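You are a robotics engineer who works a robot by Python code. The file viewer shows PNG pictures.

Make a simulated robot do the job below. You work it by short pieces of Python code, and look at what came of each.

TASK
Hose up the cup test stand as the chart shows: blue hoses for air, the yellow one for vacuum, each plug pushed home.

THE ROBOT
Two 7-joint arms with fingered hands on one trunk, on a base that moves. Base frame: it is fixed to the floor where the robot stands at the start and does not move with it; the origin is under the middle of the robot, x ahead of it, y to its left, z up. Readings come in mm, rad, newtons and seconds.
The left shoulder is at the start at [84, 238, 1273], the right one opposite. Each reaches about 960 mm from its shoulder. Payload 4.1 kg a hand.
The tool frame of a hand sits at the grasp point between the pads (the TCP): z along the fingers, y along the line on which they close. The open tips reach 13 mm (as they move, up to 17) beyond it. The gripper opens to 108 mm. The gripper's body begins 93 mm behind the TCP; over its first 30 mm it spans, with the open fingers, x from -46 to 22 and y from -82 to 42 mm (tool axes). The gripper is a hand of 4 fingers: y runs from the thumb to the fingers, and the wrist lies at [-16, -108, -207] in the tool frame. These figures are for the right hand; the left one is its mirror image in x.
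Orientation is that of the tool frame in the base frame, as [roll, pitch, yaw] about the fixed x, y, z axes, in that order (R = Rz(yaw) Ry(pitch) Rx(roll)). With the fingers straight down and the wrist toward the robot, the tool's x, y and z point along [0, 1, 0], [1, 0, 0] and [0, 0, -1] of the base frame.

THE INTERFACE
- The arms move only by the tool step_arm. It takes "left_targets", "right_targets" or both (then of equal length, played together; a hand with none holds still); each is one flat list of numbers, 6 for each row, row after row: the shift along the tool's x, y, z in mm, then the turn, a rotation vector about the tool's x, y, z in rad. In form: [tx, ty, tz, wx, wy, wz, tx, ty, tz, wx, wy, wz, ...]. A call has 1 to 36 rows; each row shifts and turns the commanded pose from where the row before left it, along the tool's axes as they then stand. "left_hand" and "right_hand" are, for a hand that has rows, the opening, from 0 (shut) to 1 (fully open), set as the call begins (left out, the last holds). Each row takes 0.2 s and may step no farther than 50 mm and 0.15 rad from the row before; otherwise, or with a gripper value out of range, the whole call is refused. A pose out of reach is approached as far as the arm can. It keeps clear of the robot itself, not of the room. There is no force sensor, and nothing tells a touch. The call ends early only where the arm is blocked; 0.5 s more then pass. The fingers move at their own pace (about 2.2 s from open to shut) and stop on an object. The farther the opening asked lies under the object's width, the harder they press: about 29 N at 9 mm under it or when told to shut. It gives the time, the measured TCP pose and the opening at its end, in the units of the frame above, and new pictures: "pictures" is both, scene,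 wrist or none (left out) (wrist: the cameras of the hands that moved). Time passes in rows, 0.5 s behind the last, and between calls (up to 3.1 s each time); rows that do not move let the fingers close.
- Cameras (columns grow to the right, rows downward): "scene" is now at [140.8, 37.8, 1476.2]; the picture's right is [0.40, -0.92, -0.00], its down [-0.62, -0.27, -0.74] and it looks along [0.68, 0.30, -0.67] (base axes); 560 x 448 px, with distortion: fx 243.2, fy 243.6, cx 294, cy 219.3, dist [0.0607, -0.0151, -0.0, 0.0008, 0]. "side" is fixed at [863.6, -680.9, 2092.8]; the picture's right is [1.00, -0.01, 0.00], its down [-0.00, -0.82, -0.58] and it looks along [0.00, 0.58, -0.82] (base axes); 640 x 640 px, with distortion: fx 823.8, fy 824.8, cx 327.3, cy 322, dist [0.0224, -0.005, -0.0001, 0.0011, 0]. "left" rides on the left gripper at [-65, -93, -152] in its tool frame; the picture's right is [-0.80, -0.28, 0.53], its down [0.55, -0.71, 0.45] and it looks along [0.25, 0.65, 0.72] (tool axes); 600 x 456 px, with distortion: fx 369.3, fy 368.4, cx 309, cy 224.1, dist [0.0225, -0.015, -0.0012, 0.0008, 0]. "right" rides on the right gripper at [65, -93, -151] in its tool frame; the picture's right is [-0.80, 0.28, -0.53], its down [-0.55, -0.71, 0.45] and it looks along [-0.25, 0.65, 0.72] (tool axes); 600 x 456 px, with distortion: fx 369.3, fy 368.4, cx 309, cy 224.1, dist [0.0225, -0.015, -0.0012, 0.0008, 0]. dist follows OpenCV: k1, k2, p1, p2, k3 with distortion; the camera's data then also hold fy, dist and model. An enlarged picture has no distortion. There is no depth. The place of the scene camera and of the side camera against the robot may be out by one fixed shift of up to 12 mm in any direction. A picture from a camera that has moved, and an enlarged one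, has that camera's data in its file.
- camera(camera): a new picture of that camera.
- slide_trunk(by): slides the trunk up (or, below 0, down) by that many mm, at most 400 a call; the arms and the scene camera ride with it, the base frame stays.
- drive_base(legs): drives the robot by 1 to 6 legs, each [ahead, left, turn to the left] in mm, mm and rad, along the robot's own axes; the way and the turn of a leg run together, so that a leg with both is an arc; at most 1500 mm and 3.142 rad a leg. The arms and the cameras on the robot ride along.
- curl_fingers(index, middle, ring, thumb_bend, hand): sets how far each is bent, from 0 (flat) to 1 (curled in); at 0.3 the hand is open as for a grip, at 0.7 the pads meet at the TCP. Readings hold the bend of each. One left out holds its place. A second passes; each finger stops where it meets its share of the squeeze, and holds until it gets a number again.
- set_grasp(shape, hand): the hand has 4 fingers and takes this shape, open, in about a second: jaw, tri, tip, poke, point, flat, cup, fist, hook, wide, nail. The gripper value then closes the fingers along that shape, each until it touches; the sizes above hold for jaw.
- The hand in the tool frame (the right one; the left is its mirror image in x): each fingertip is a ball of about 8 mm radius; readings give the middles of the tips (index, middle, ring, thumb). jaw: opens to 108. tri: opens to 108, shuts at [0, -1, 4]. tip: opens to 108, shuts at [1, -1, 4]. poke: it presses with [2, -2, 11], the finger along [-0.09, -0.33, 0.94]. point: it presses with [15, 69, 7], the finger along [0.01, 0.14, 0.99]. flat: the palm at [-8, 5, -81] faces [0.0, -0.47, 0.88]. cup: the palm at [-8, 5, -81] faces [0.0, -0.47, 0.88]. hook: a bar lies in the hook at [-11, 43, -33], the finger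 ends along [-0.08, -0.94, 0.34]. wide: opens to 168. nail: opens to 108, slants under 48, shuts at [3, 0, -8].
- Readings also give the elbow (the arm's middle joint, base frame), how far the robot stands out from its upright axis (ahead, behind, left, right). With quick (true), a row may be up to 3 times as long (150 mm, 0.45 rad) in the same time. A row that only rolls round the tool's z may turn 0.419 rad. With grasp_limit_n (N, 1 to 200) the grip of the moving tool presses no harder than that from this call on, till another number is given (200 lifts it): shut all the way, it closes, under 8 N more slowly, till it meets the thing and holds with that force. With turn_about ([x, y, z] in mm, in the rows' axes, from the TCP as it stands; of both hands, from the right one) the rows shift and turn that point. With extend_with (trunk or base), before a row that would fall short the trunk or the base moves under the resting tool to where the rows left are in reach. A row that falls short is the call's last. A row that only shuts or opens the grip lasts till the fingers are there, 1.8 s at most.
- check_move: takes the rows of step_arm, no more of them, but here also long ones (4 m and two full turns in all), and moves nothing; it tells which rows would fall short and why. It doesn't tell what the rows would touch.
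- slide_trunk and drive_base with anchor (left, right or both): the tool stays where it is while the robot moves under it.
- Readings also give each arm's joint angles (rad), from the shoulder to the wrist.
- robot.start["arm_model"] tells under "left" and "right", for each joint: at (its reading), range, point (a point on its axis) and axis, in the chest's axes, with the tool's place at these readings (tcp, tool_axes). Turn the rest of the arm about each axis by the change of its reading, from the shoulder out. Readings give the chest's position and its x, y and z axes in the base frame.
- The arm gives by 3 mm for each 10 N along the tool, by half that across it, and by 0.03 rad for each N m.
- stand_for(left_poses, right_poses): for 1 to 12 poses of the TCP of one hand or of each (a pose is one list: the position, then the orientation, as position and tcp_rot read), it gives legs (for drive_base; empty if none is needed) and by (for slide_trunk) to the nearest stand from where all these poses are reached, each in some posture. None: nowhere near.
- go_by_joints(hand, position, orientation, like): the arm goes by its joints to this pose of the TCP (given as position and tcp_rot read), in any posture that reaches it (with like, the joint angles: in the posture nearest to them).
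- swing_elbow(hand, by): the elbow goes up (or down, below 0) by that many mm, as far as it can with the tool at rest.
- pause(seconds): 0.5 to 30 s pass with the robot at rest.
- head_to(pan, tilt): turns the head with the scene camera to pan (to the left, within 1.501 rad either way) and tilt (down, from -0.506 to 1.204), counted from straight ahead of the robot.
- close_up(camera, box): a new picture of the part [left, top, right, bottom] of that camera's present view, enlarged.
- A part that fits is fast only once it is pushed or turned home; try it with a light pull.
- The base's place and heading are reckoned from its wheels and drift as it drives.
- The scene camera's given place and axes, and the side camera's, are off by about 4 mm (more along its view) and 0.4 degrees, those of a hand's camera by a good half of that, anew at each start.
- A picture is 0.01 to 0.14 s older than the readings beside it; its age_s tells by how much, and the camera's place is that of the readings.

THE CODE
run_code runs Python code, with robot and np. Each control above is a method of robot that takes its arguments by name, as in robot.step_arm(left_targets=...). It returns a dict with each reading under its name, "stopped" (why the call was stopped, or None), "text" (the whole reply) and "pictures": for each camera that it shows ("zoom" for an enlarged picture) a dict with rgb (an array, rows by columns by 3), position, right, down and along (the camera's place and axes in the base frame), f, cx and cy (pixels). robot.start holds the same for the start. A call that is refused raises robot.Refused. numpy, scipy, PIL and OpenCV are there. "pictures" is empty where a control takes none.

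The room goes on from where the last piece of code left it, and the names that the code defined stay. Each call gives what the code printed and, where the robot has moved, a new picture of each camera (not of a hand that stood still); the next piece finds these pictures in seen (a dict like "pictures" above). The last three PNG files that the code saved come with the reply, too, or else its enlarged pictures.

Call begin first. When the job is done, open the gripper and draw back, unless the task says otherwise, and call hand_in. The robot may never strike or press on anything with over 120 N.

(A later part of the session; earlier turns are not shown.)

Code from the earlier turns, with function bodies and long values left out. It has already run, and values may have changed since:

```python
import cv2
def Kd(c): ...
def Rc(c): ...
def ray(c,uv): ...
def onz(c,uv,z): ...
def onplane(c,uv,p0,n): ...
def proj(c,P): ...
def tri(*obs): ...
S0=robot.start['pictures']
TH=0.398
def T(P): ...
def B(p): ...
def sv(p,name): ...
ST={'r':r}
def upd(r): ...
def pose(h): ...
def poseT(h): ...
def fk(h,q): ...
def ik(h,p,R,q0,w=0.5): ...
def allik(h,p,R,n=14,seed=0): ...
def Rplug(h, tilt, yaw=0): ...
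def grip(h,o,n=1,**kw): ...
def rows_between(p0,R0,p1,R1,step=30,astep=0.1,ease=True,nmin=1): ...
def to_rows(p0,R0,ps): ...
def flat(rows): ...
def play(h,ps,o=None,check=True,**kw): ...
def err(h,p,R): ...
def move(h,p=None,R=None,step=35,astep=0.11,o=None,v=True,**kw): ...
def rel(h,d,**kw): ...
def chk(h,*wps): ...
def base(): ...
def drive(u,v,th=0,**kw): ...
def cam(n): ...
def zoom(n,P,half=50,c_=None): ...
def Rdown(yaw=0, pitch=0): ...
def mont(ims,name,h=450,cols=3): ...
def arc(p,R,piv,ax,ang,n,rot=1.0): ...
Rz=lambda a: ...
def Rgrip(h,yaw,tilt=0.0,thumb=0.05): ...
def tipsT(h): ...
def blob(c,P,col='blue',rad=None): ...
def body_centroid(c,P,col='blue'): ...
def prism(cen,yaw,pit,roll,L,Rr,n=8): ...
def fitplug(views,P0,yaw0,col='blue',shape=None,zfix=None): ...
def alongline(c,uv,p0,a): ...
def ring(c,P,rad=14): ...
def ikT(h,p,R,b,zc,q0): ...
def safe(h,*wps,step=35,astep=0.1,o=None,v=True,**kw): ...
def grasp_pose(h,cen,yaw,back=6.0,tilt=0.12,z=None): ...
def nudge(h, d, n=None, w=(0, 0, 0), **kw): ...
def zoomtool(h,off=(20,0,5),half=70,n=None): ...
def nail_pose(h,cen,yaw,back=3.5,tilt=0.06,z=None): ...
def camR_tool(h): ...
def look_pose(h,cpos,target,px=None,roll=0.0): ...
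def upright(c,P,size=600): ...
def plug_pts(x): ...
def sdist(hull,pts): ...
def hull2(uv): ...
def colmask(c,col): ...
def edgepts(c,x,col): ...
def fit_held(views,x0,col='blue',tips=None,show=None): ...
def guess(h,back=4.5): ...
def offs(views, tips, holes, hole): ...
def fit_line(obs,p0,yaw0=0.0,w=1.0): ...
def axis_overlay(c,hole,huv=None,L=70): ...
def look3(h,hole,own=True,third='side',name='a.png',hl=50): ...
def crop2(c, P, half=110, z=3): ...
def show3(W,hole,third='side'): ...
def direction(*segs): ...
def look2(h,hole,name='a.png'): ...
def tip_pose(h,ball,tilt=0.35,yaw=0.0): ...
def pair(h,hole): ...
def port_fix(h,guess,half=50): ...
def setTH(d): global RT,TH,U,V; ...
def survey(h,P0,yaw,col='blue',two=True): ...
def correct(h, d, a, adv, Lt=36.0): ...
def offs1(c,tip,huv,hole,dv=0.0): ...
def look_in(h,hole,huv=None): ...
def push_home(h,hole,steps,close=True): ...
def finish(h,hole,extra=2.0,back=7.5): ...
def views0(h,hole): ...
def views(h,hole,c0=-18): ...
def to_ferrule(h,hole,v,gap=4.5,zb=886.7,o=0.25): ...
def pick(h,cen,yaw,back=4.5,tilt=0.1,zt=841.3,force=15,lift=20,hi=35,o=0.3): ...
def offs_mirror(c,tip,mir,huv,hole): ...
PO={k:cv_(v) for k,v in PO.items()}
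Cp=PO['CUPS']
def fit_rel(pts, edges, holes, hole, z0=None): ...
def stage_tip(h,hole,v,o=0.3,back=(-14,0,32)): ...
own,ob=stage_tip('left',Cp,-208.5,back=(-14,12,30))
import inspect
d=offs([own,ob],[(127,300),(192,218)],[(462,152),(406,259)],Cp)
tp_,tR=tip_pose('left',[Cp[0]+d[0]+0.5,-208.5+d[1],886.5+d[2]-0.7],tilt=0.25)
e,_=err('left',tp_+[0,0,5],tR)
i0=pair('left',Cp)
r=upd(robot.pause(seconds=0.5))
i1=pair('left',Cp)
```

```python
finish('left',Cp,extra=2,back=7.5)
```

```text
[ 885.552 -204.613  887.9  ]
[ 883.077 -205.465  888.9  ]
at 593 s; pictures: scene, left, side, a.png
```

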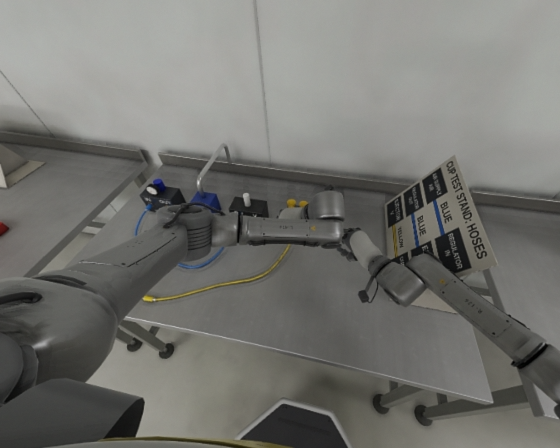

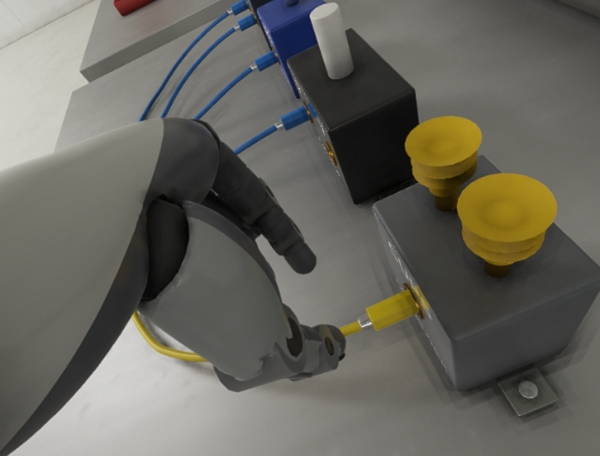

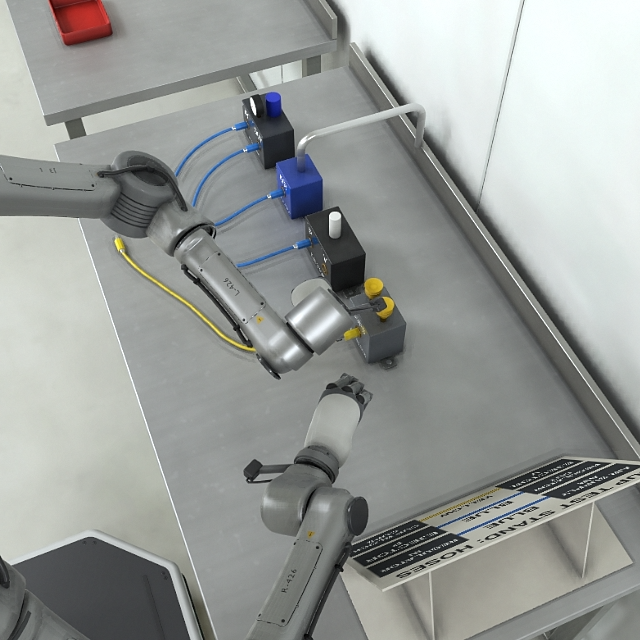

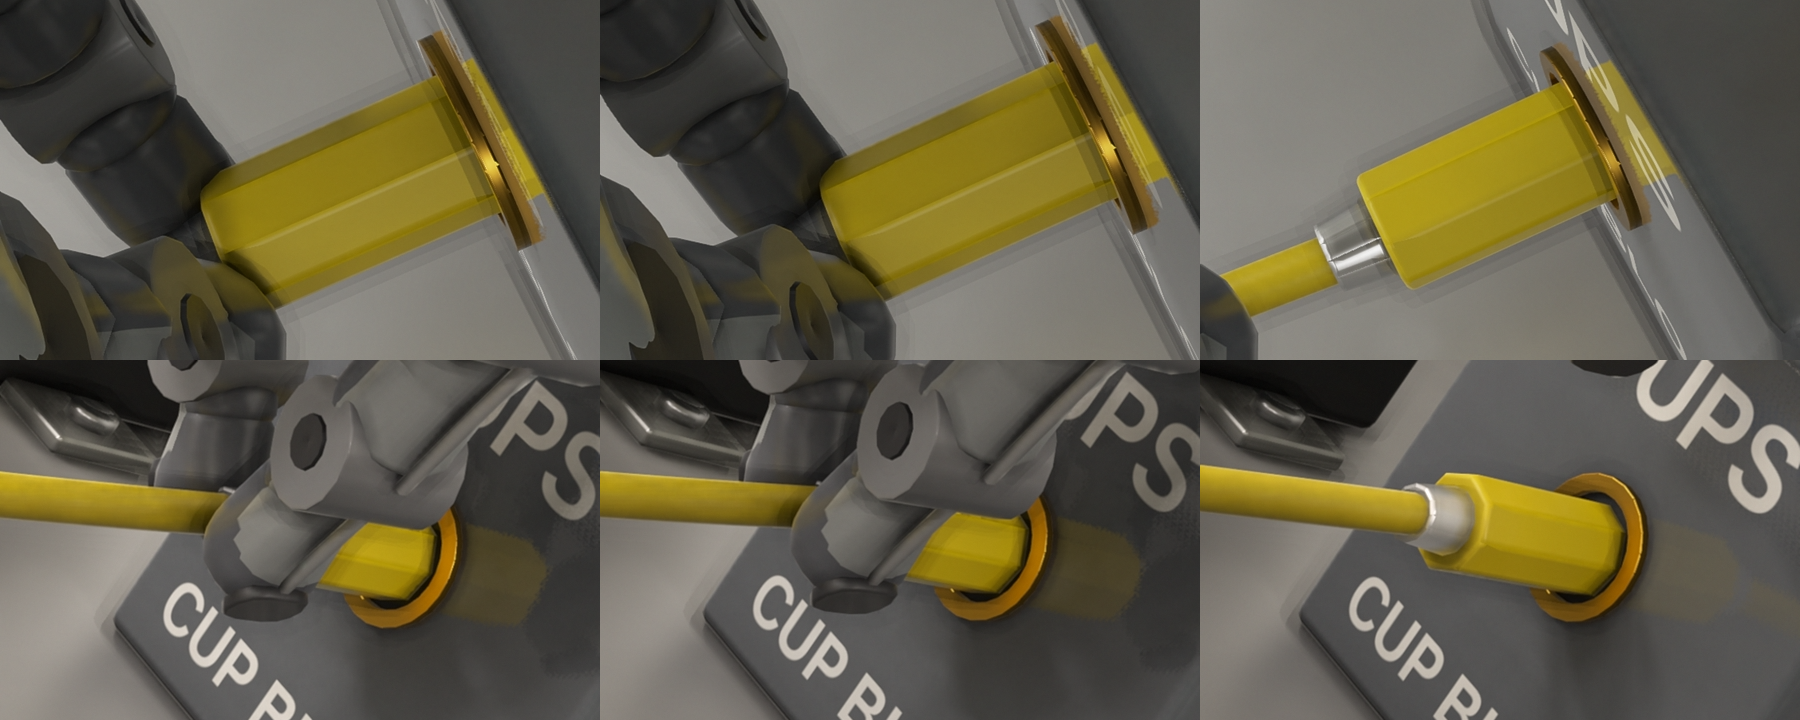

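```python
pL,RL=poseT('left'); pR,RR=poseT('right')
print(pL,pR,base())
r=safe('left',(pL+[-30,10,70],RL),step=20)
r=safe('right',([800,-380,1080],RR),step=30)
r=safe('left',([740,-120,1100],Rdown(-0.8,0.3)),([720,-20,1150],Rdown(-0.5,0.4)),step=35)
r=safe('right',([760,-450,1190],Rdown(0.6,0.5)),step=35)
print(ST['r']['stands out'])
```

```text
[ 870.903 -206.628  934.7  ] [ 832.802 -360.677  947.5  ] [ 215.867 -346.359    0.007]
left at [ 839.  -198.  1004.6] err [1.9 1.3 0.1] [0.002 0.001 0.   ] q [ 0.5  -0.14 -0.37  1.47 -0.67 -2.01  1.9 ] elb [ 485. -190. 1068.] gap 34.0
NOT MOVED: right hand would fall short: row 5, 6, 7 (row 5: the arm would meet the other arm; short by 4.0 mm and 0.0 rad; the last pose is in reach with the trunk moved by -100.0 mm; with extend_with the robot looks for a place from which the rows are in reach)
right fingertips at the last pose, as now bent (base frame): [[891.0, 3.0, 1095.0], [876.0, -54.0, 1115.0], [889.0, -70.0, 1118.0], [879.0, -30.0, 1061.0]]
left at [ 720.6  -17.8 1151.4] err [-0.6 -2.2 -1.4] [-0.002 -0.004  0.003] q [-0.16  1.38 -0.21  2.42  0.61 -0.53  0.66] elb [ 278.  268. 1310.] gap 34.0
right at [ 759.5 -449.9 1190.2] err [ 0.5 -0.1 -0.2] [-0.001 -0.001 -0.001] q [ 0.59  0.98 -0.46  2.31 -2.42  0.99 -2.53] elb [ 494. -877. 1229.] gap 31.8
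[580.0, 289.0, 695.0, 607.0]
at 605 s; pictures: scene, right, left, side
```

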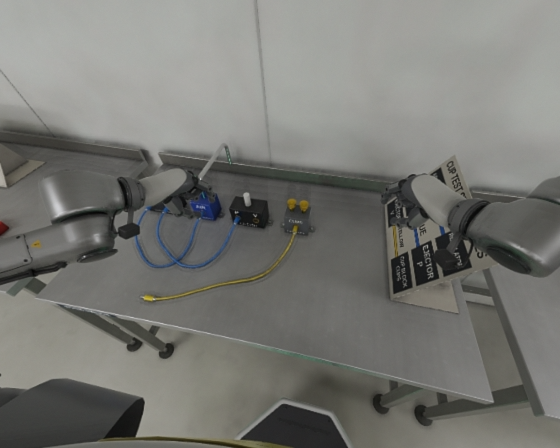

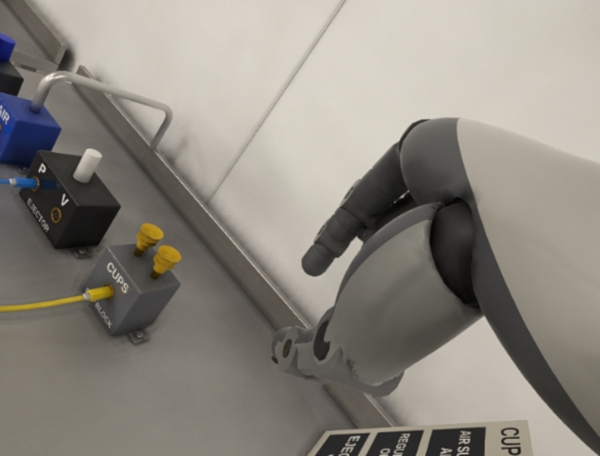

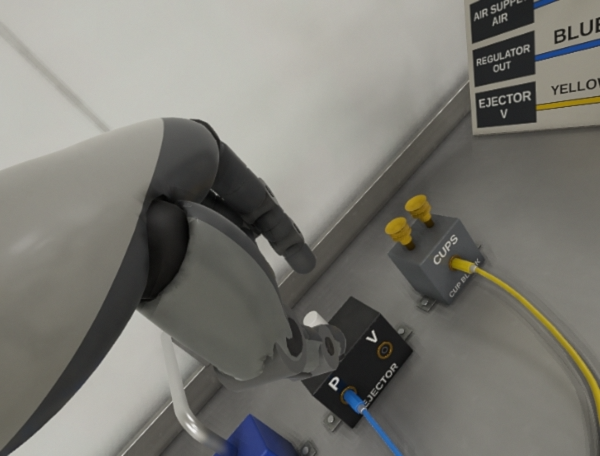

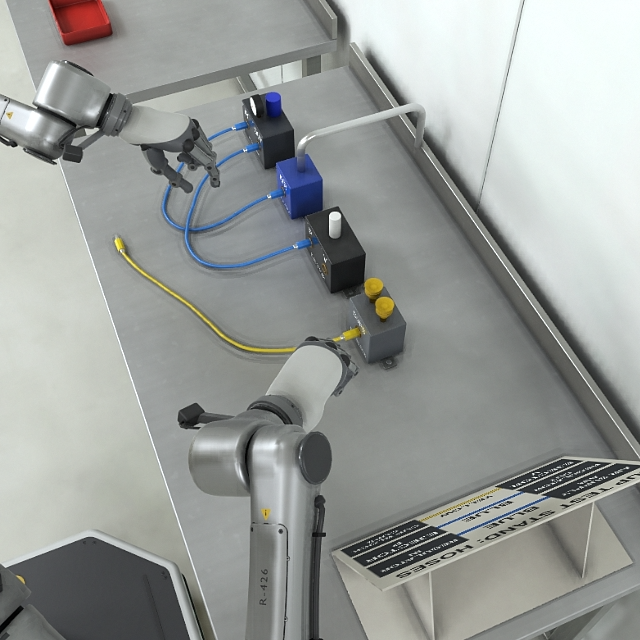

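```python
sd=cam('side')
z=zoom('side',T(onz(sd,(119,243),848)),half=60)
print(T(onz(sd,(117,238),848)),T(onz(sd,(122,250),848)))
print('ports by side cam',T(onz(sd,(325,268),888)),T(onz(sd,(359,331),888)))
sv(np.hstack([S0['side']['rgb'],sd['rgb']]),'b.png')
sv(z['rgb'],'a.png')
```

```text
[578.698 184.769 848.   ] [578.734 150.422 848.   ]
ports by side cam [909.863 -88.    888.   ] [ 904.776 -243.972  888.   ]
at 605 s; pictures: b.png, a.png
```

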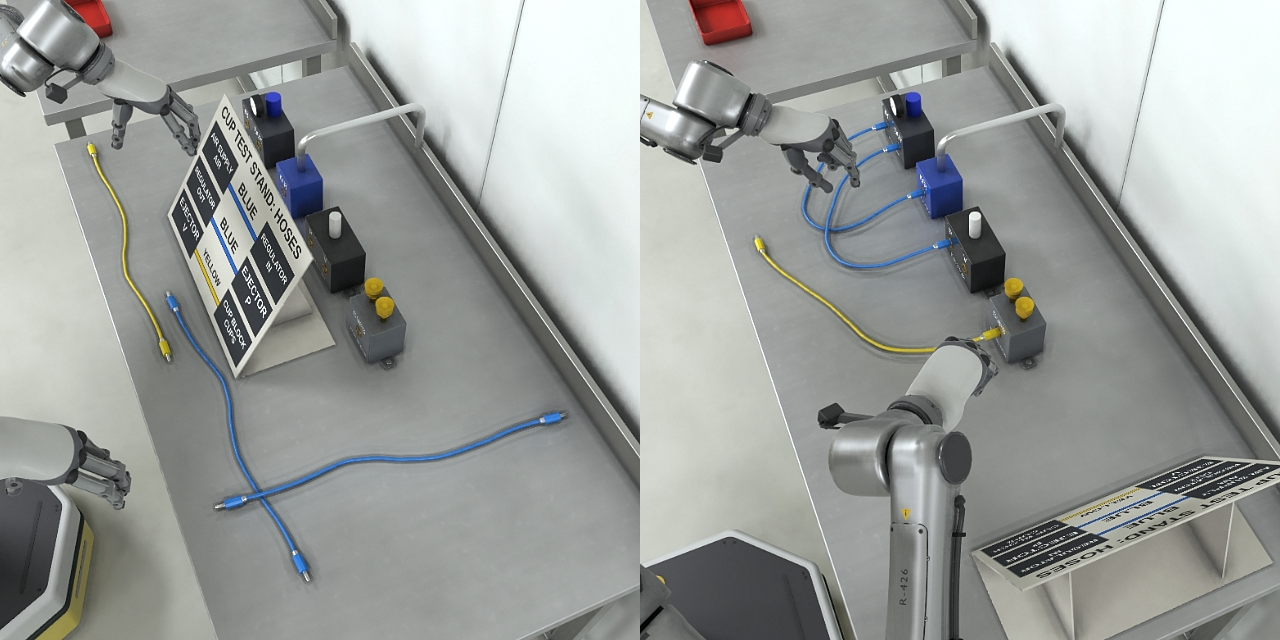

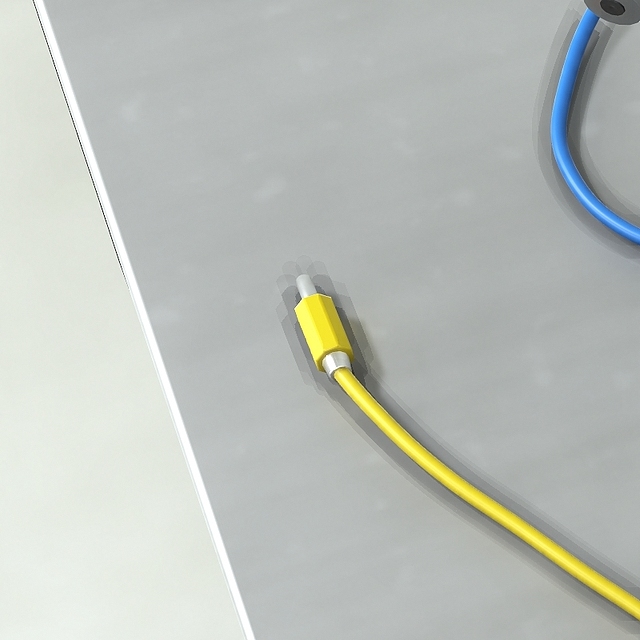

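```python
r=drive(200,110,0)
print(poseT('left')[0],poseT('right')[0])
```

```text
base [202.983 113.438   0.017] out [580.0, 289.0, 696.0, 606.0]
[ 700.742  449.616 1149.3  ] [ 745.14    19.978 1191.8  ]
at 608 s; pictures: scene, right, left, side
```

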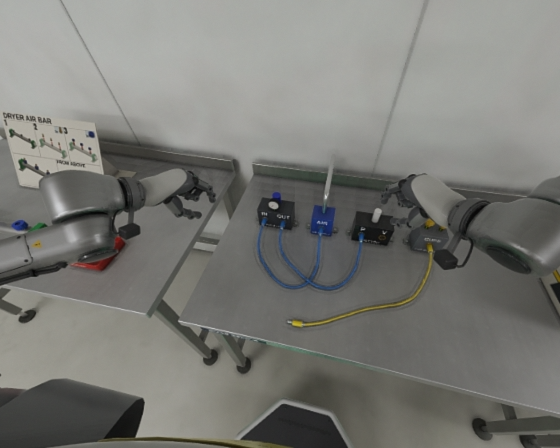

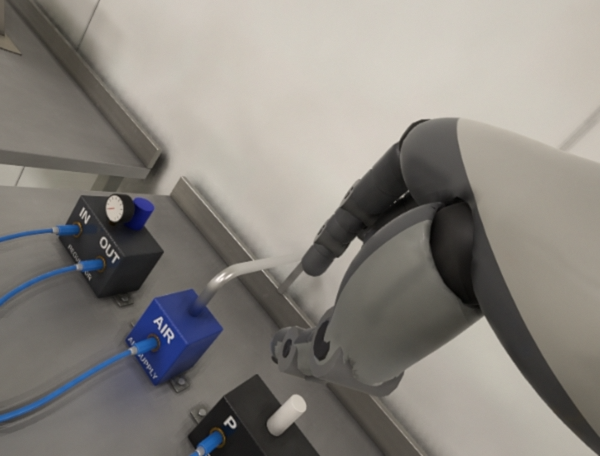

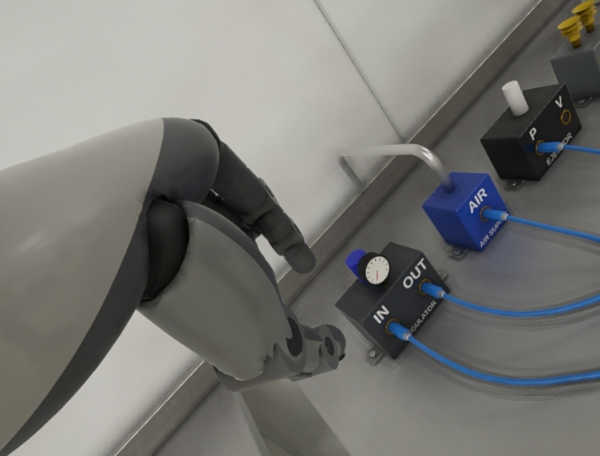

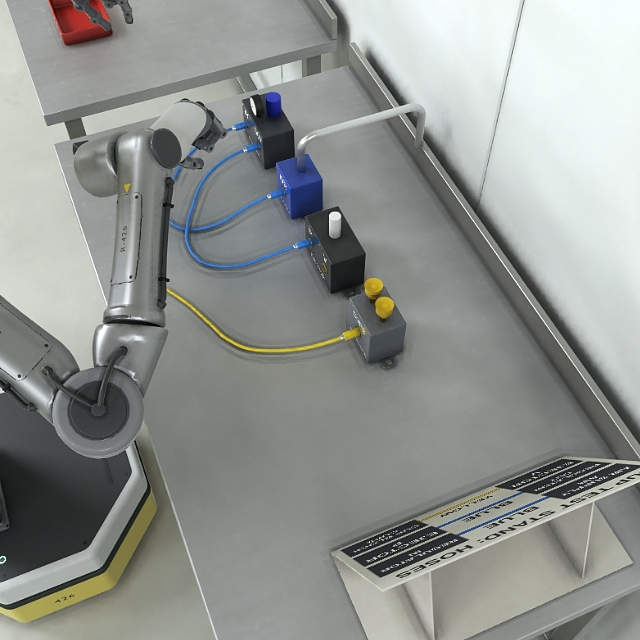

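```python
cl=cam('left'); sc=cam('scene')
gV=T(onz(cl,(566,117),888)); gIN=T(onz(cl,(393,327),888)); gP=T(onz(cl,(540,148),888))
print(gV,gP,gIN)
pV,zV,uv=port_fix('left',gV); print('V',pV,uv)
zI=zoom('left',gIN,half=50)
print('plug scene',T(onz(sc,(289,322),848)),T(onz(sc,(303,324),848)))
zp=zoom('scene',T(onz(sc,(297,323),848)),half=47)
mont([zV,zI,zp],'a.png',h=450)
print(PO)
```

```text
[919.247 -44.406 888.   ] [919.082  28.004 888.   ] [914.233 386.808 888.   ]
V [920.353 -44.394 888.   ] [389.867 227.5  ]
plug scene [576.118 201.847 848.   ] [579.663 160.936 848.   ]
{'V': array([920.995, -54.157, 888.   ]), 'CUPS': array([ 920.995, -207.885,  888.   ])}
at 608 s; pictures: a.png
```

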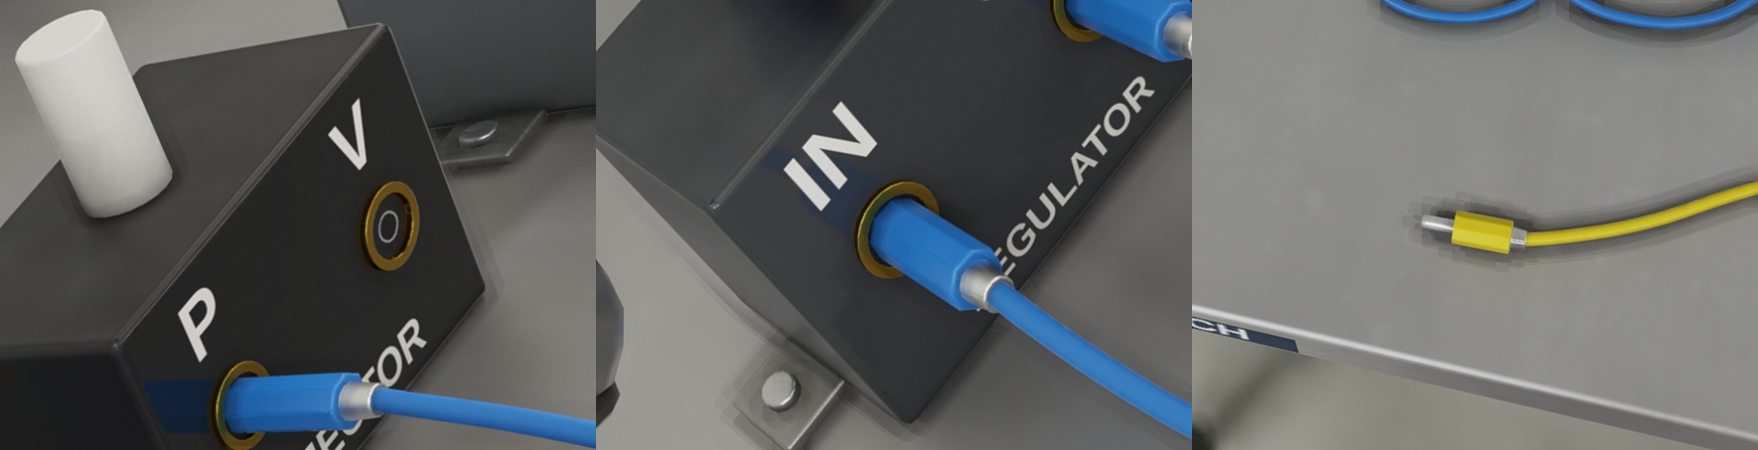

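```python
k=zI['rgb'].shape[0]/450
pI=T(onz(zI,((897-596)*k,229*k),888)); print(pI)
dth=np.arctan2(-(pI[0]-pV[0]),pI[1]-pV[1]); print(dth)
f=setTH(dth); pV=f(pV); pI=f(pI); print(pV,pI,base(),TH)
a=T(onz(zp,((1423-1192)*zp['rgb'].shape[0]/450,222*zp['rgb'].shape[0]/450),848)); b=T(onz(zp,((1526-1192)*zp['rgb'].shape[0]/450,238*zp['rgb'].shape[0]/450),848))
print(a,b); yaw0=np.arctan2(*(a-b)[[1,0]]); P0=b+(a-b)*(22/52); print(P0,yaw0)
r=upd(robot.set_grasp(shape='nail',hand='right')); r=grip('right',0.3)
R=Rgrip('right',yaw0,0.1,0)
print(R,poseT('right'))
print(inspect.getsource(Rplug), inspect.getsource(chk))
```

```text
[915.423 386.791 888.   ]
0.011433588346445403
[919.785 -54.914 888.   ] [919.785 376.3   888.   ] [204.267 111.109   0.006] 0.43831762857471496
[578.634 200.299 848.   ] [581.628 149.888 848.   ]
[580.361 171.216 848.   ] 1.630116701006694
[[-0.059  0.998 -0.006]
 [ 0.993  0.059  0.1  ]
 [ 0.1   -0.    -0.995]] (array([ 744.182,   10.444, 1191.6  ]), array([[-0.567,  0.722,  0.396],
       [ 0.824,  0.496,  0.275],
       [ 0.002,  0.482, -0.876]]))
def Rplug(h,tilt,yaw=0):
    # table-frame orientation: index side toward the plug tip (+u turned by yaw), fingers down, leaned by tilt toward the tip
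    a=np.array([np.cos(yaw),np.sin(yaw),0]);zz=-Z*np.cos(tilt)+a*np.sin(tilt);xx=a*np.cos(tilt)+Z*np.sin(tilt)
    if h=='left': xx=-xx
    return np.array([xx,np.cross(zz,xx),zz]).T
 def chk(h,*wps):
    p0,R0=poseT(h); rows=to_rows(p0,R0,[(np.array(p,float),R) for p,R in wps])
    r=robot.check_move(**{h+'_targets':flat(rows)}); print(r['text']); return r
at 612 s; pictures: scene, side
```

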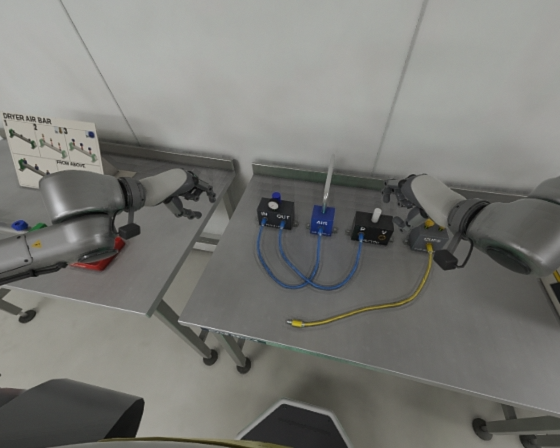

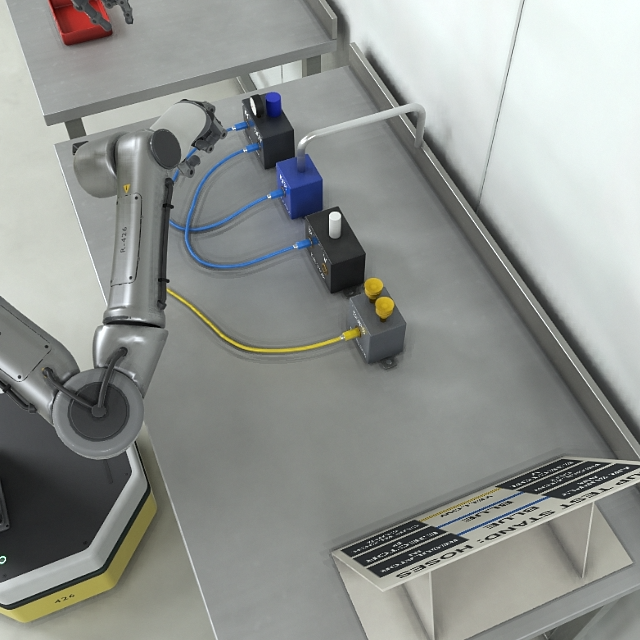

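```python
Vp=np.array([pV[0],pV[1],888.]); PO={'V':Vp,'CUPS':Vp+[0,-153.7,0]}
R=Rgrip('right',yaw0,0.1,0)
chk('right',(P0+[30,-40,180],R),(P0+[0,0,60],R),(P0+[0,0,-7],R),(P0+[0,0,30],R),([650,40,880],Rgrip('right',1.0,0.1,0)),([750,-30,880],Rgrip('right',0.4,0.1,0)),(Vp+[-58,0,-10],Rgrip('right',0,0.1,0)),(Vp+[-20,0,0],Rgrip('right',0,0.25,0)))
print(ST['r']['chest'] if 'chest' in ST['r'] else [k for k in ST['r'].keys()])
```

```text
every row is in reach
right fingertips at the last pose, as now bent (base frame): [[847.0, 311.0, 894.0], [817.0, 328.0, 934.0], [798.0, 322.0, 939.0], [824.0, 355.0, 896.0]]
['stopped', 'text', 't', 'left_position', 'left_tcp_rot', 'left_finger_gap', 'left_shape', 'left_bend', 'left_fingertips', 'left_joint angles', 'left_elbow', 'right_position', 'right_tcp_rot', 'right_finger_gap', 'right_shape', 'right_bend', 'right_fingertips', 'right_joint angles', 'right_elbow', "right joints allow a turn about the tool's z of", 'trunk travel left (down, up)', 'robot x, y, heading', 'stands out', 'chest position', 'chest axes', 'head pan, tilt', 'pictures']
at 612 s; pictures: scene, side
```

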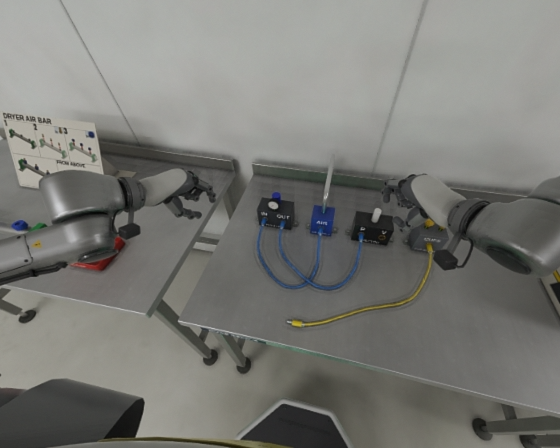

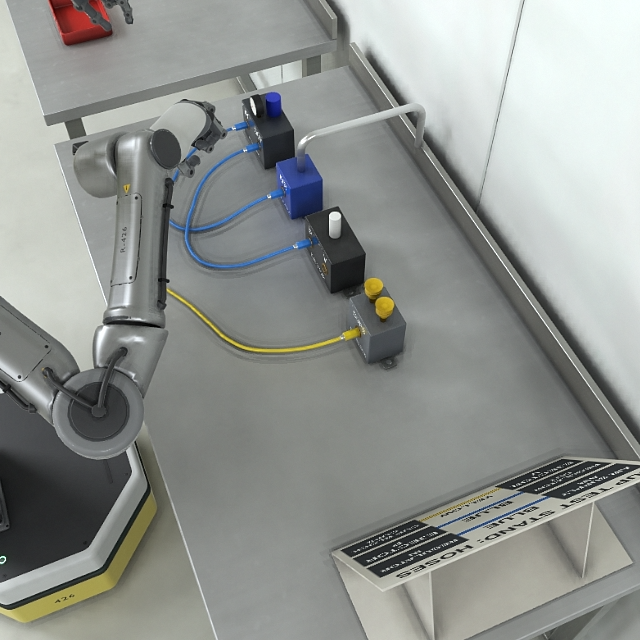

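```python
r=safe('right',(P0+[30,-40,180],R),step=35)
x=survey('right',P0,yaw0,col='yellow')
print(ST['r']['right_joint angles'])
```

```text
right at [ 611.3  130.5 1026.4] err [-0.9  0.7  1.6] [ 0.006  0.002 -0.001] q [ 0.7   0.43 -0.99  2.29 -2.87  1.88 -1.8 ] elb [ 551. -231. 1132.] gap 31.5
plug [582.988 183.415 848.719   1.637   0.093   0.329] 0.15
[1.138, 0.407, -1.676, 2.039, -2.766, 1.518, -1.115]
at 617 s; pictures: scene, right, side, a.png
```

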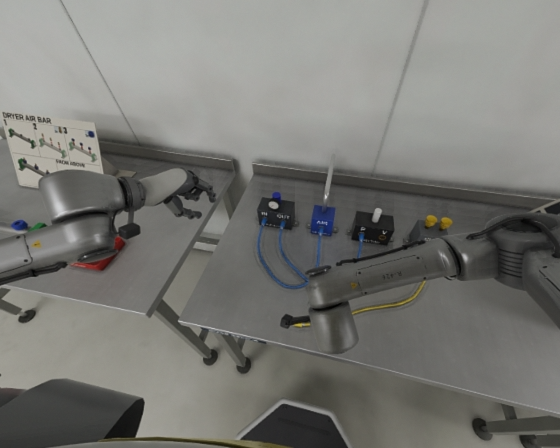

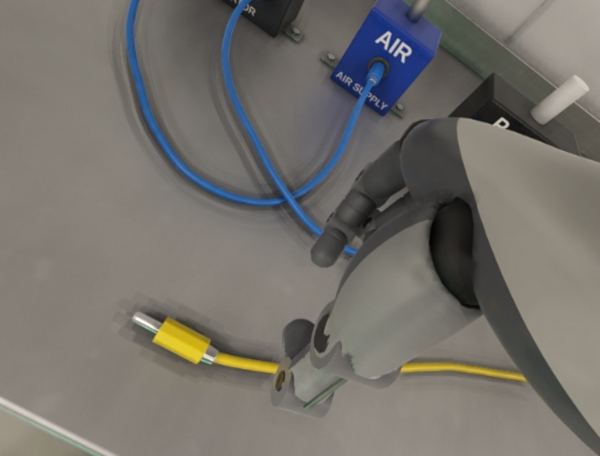

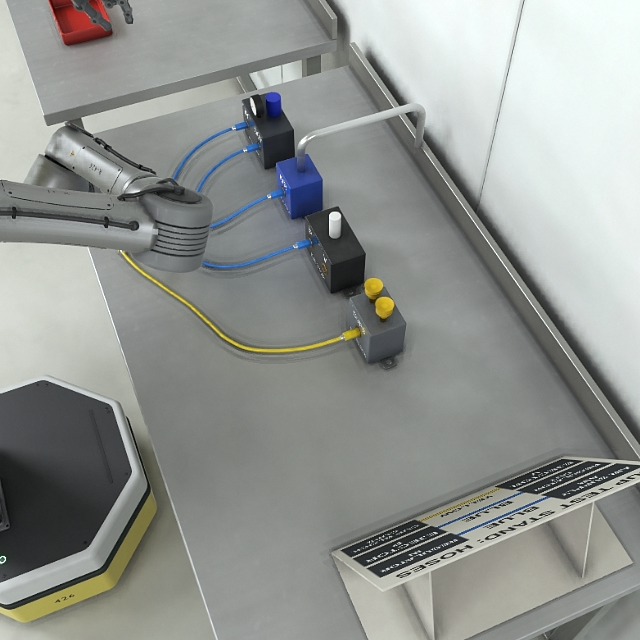

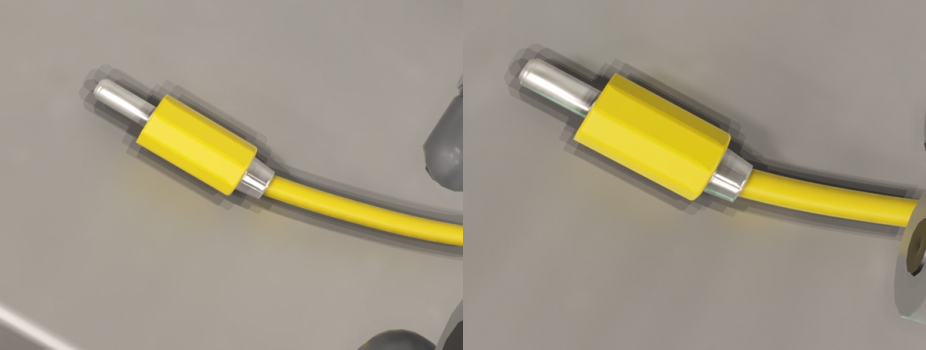

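```python
print([ (np.round(j['range'],2)).tolist() for j in robot.start['arm_model']['right']['joints']] if 'joints' in robot.start['arm_model']['right'] else robot.start['arm_model']['right'].keys())
r=pick('right',x[:3],x[3],zt=841,force=15,lift=20,o=0.3)
sv(zoomtool('right',off=(10,0,-8))['rgb'],'a.png')
print(ST['r']['right_joint angles'])
```

```text
dict_keys(['at', 'range', 'point', 'axis', 'slides', 'tcp', 'tool_axes'])
down [585.509 178.03  840.9  ] target [584.342 178.101 841.   ]
gap 9.2 [  3.3  12.3  -8.    1.7 -10.6  -9.2] [585.381 177.758 840.6  ]
lifted gap 9.6 [  3.3  12.3  -8.    1.7 -10.6  -9.2] [585.418 178.072 860.7  ]
[1.134, 0.241, -1.803, 1.887, -2.813, 1.478, -1.005]
at 625 s; pictures: scene, right, side, a.png
```

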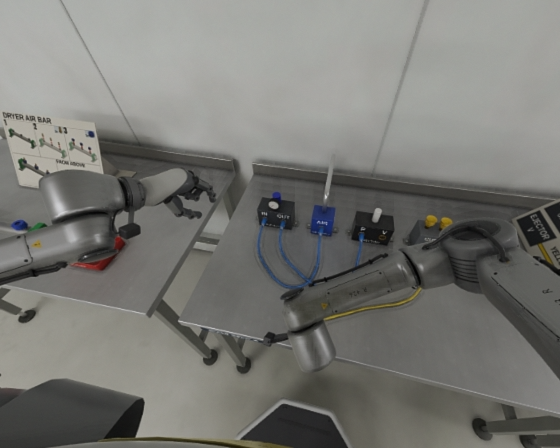

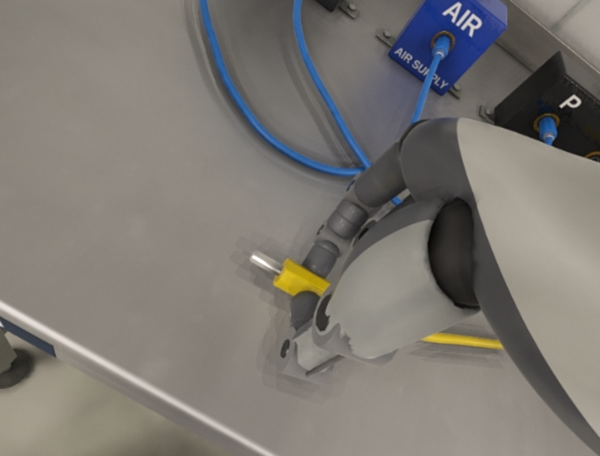

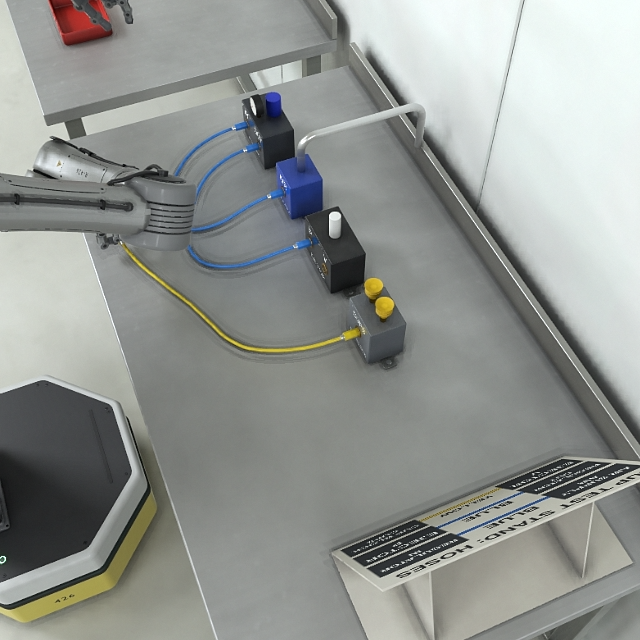

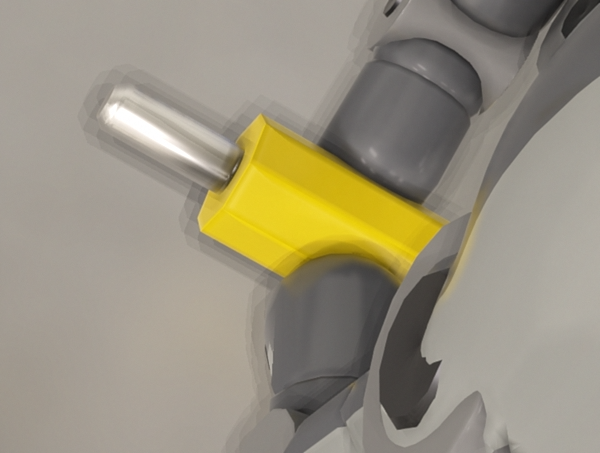

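```python
G=lambda y: Rgrip('right',y,0.1,0)
r=safe('right',([600,110,885],G(1.3)),([660,20,895],G(0.8)),([750,-45,892],G(0.3)),([820,-56,884],G(0.0)),step=18,astep=0.07)
sv(zoomtool('right',off=(10,0,-8))['rgb'],'a.png')
```

```text
right at [818.9 -55.6 885.4] err [ 1.1 -0.4 -1.4] [-0.     0.007 -0.001] q [ 1.14  0.48 -1.52  1.18 -2.21  1.65 -0.48] elb [ 642. -205. 1258.] gap 9.1
at 632 s; pictures: scene, right, side, a.png
```

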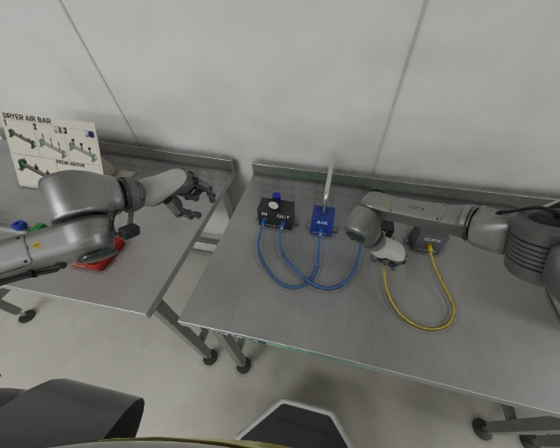

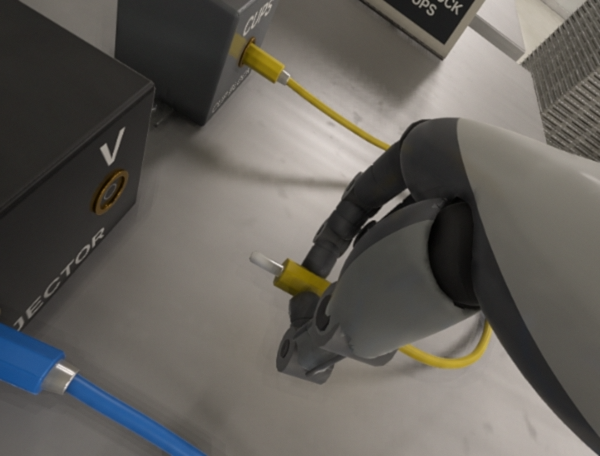

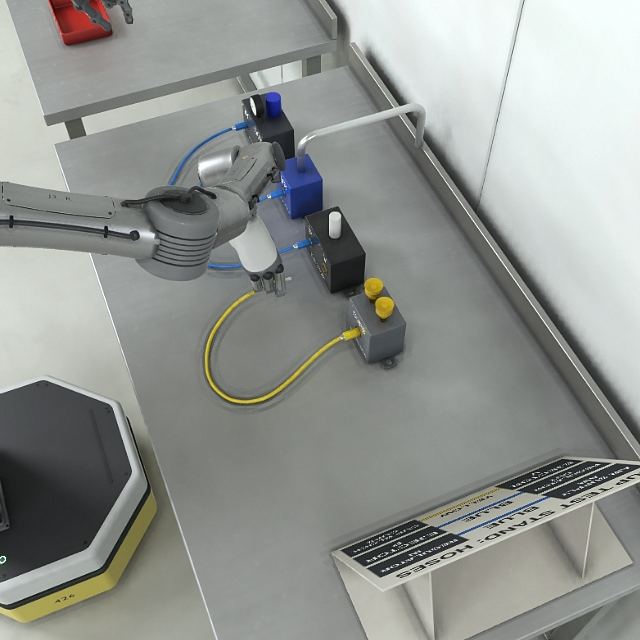

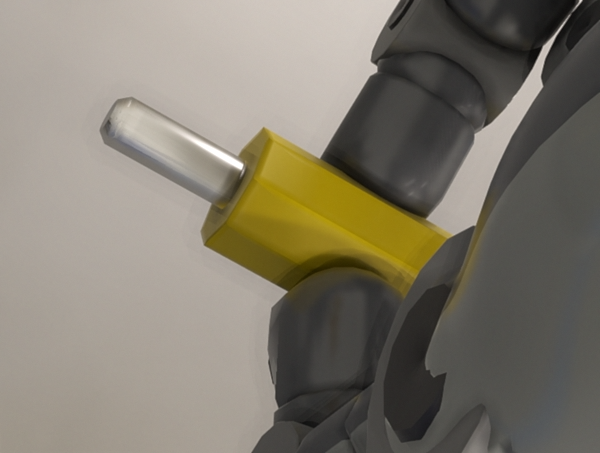

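```python
for cp in ([775,Vp[1]+345,1000],[790,Vp[1]+345,1020],[800,Vp[1]+330,1030]):
    p,R,a=look_pose('left',cp,Vp+[-28,0,-2])
    print(p.round(0),a.round(2),'wrist',(p+R@[16,-108,-207]).round(0),'tips',[(p+R@t).round(0) for t in np.array(ST['r']['left_fingertips'])])
print(poseT('left'))
p,R,a=look_pose('left',[775,Vp[1]+345,1000],Vp+[-28,0,-2])
chk('left',(p+[-30,120,130],R),(p,R))
pr,Rr=poseT('right'); print('R wrist',pr+Rr@[-16,-108,-207],'R cam',pr+Rr@[65,-93,-151])
```

```text
[891. 146. 957.] [-1.25  0.78] wrist [ 836.  362. 1029.] tips [array([897., 127., 971.]), array([886., 186., 991.]), array([902., 200., 994.]), array([888., 163., 937.])]
[900. 144. 968.] [-1.29  0.73] wrist [ 855.  358. 1051.] tips [array([905., 125., 981.]), array([ 897.,  182., 1004.]), array([ 913.,  196., 1008.]), array([897., 162., 949.])]
[907. 130. 971.] [-1.31  0.68] wrist [ 866.  341. 1063.] tips [array([912., 109., 983.]), array([ 905.,  166., 1008.]), array([ 922.,  179., 1012.]), array([904., 148., 952.])]
(array([ 706.162,  441.091, 1151.1  ]), array([[ 0.48 ,  0.808,  0.34 ],
       [ 0.877, -0.443, -0.185],
       [ 0.001,  0.387, -0.922]]))
every row is in reach
left fingertips at the last pose, as now bent (base frame): [[758.0, 498.0, 970.0], [724.0, 546.0, 990.0], [731.0, 565.0, 993.0], [735.0, 525.0, 936.0]]
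R wrist [ 780.816   52.273 1089.551] R cam [ 867.344   37.355 1042.516]
at 632 s; pictures: scene, side
```

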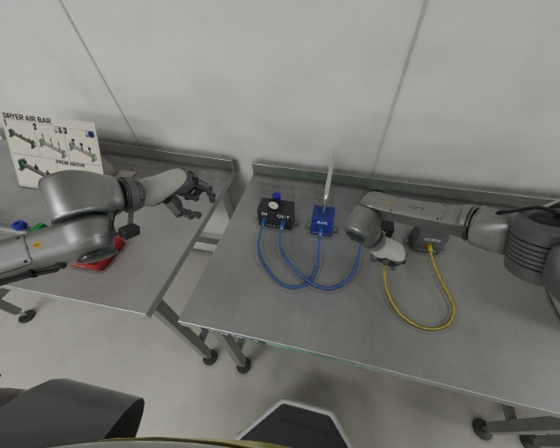

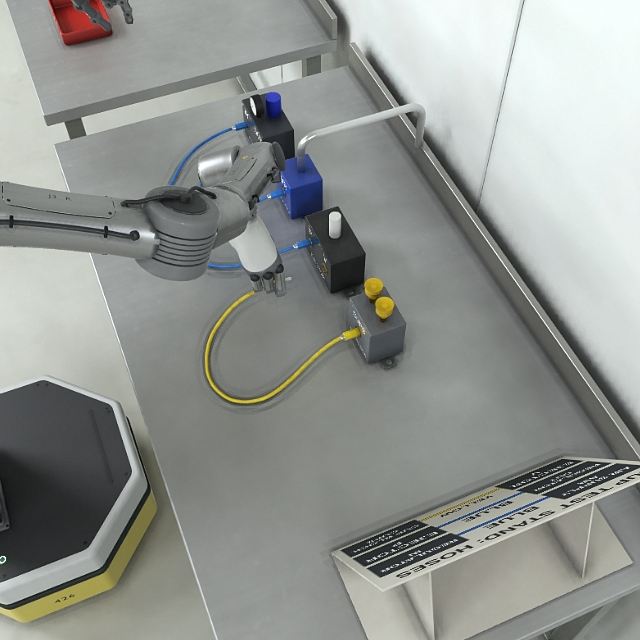

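```python
p,R,a=look_pose('left',[752,Vp[1]+350,1018],Vp+[-28,0,-2])
print(p.round(0),a.round(2),'wrist',(p+R@[16,-108,-207]).round(0),'tips',[(p+R@t).round(0) for t in np.array(ST['r']['left_fingertips'])], 'knuckle',(p+R@[0,-70,-30]).round(0))
r=safe('left',(p+[-50,120,130],R),(p+[-10,20,30],R),(p,R),step=25)
r=safe('right',(Vp+[-58,0,-10],G(0)),step=10)
SP=T(onz(S0['side'],(325,268),890))
own,ob,sd_=views('right',Vp)
```

```text
[875. 159. 969.] [-1.2   0.75] wrist [ 810.  370. 1048.] tips [array([882., 140., 982.]), array([ 869.,  198., 1005.]), array([ 884.,  212., 1008.]), array([871., 176., 950.])] knuckle [849. 226. 944.]
left at [874.7 161.9 967.3] err [ 0.5 -2.6  2.1] [-0.    -0.     0.001] q [ 0.97  0.76 -1.66  1.4   0.81  0.53  0.34] elb [ 581.  544. 1240.] gap 34.0
right at [860.9 -54.9 877.2] err [ 0.9 -0.   0.8] [ 0.005 -0.002 -0.001] q [ 1.15  0.4  -1.48  0.97 -2.22  1.6  -0.61] elb [ 647. -174. 1253.] gap 9.0
at 640 s; pictures: scene, right, left, side, a.png
```

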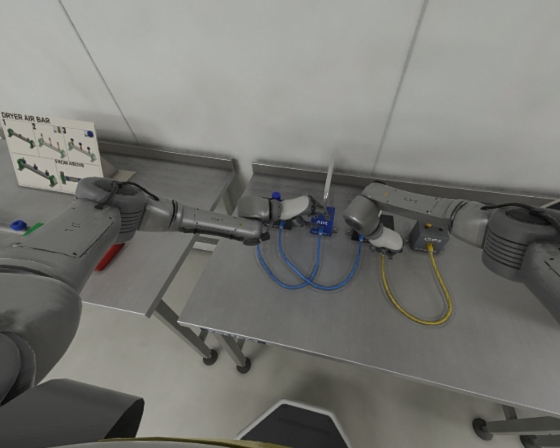

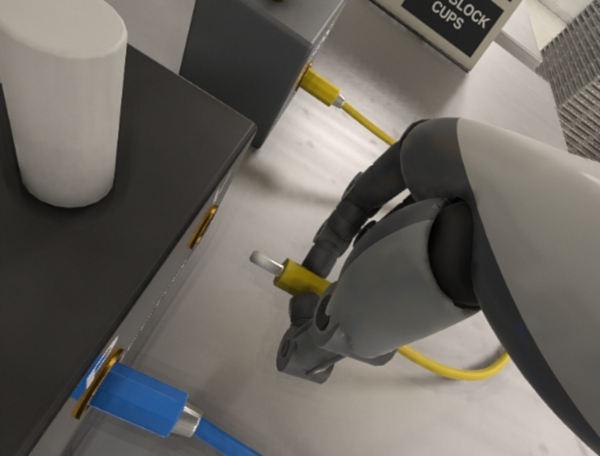

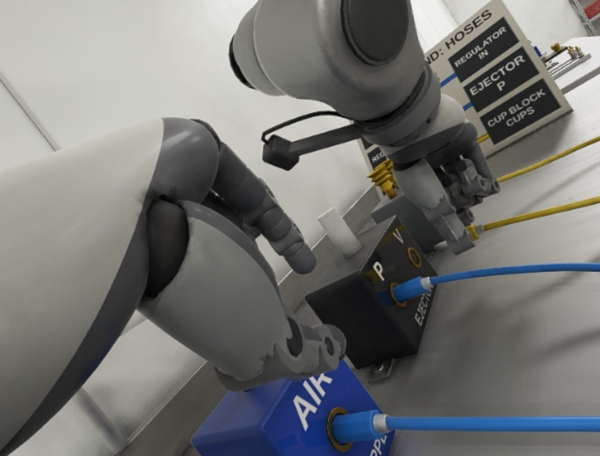

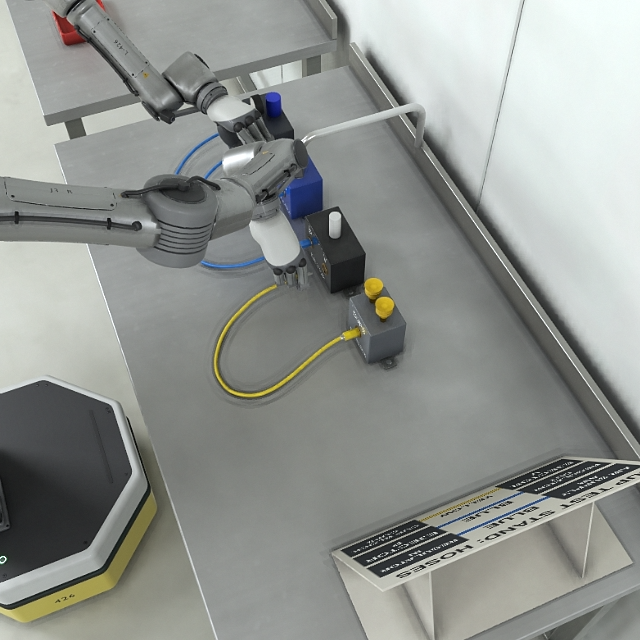

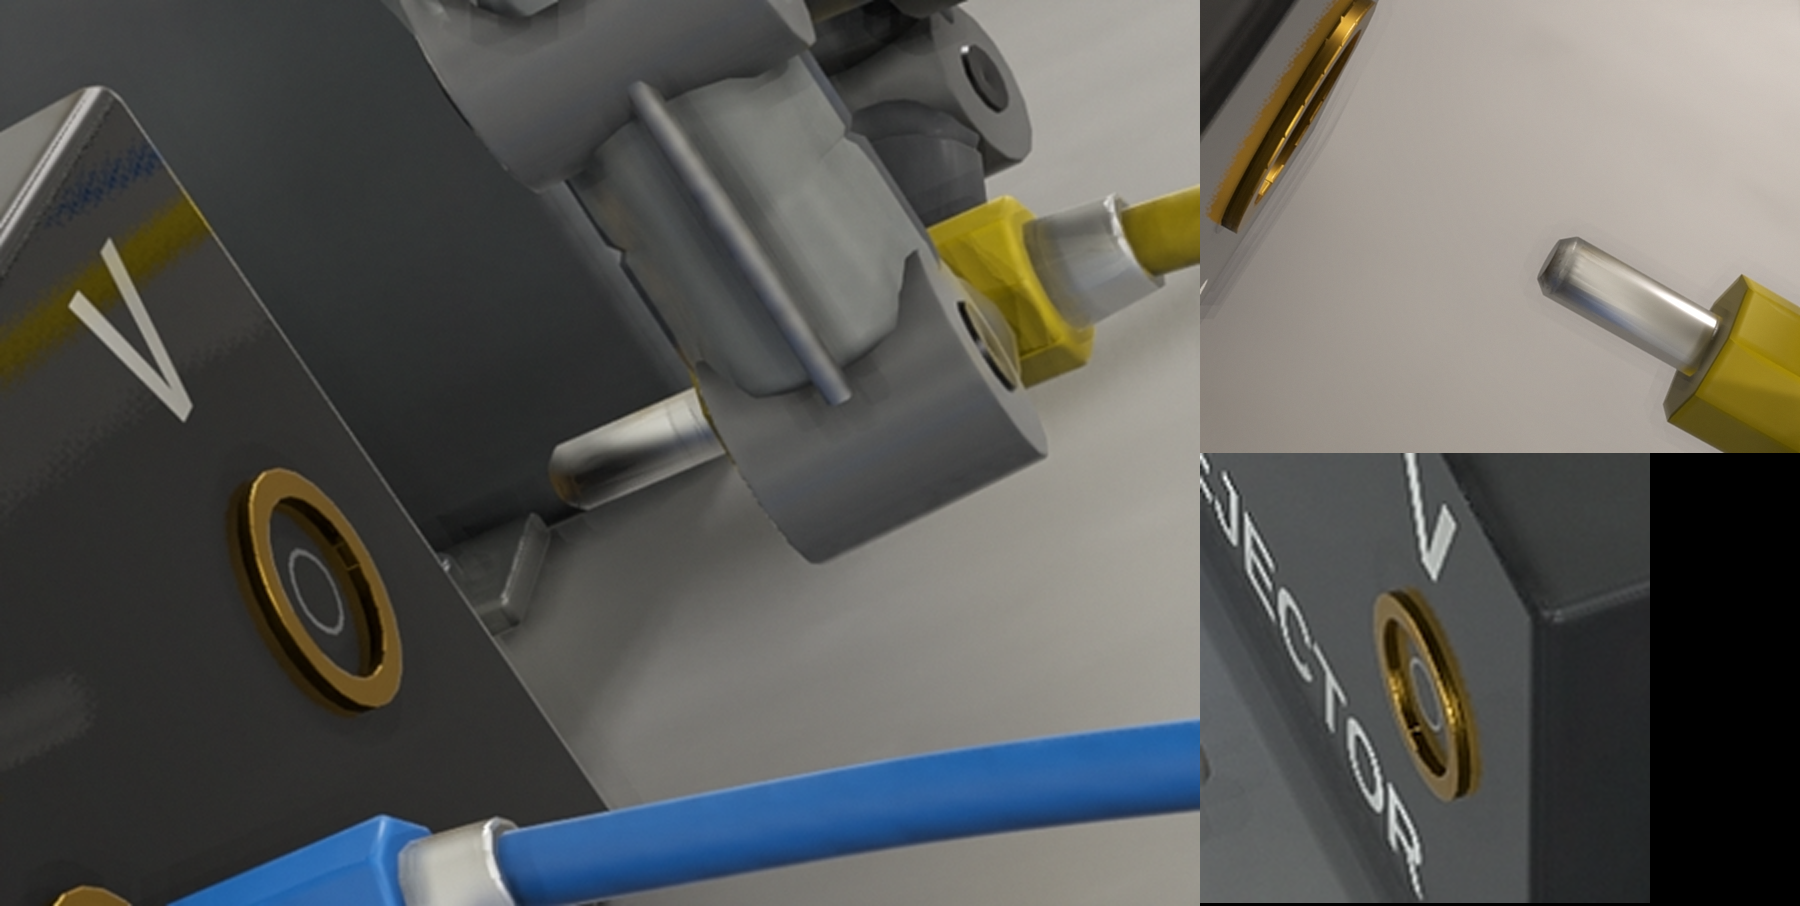

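```python
own=zoom('right',Vp+[-14,0,0],half=62)
z=2; im=cv2.resize(own['rgb'],None,fx=z,fy=z,interpolation=cv2.INTER_CUBIC)
own2=dict(own); own2['rgb']=im; own2['f']=own['f']*z; own2['cx']=(own['cx']+.5)*z-.5; own2['cy']=(own['cy']+.5)*z-.5
print(proj(own2,B(Vp)),proj(ob,B(Vp)))
sv(im,'a.png')
```

```text
[[347.939 318.015]] [[326.243 584.391]]
at 640 s; pictures: a.png
```

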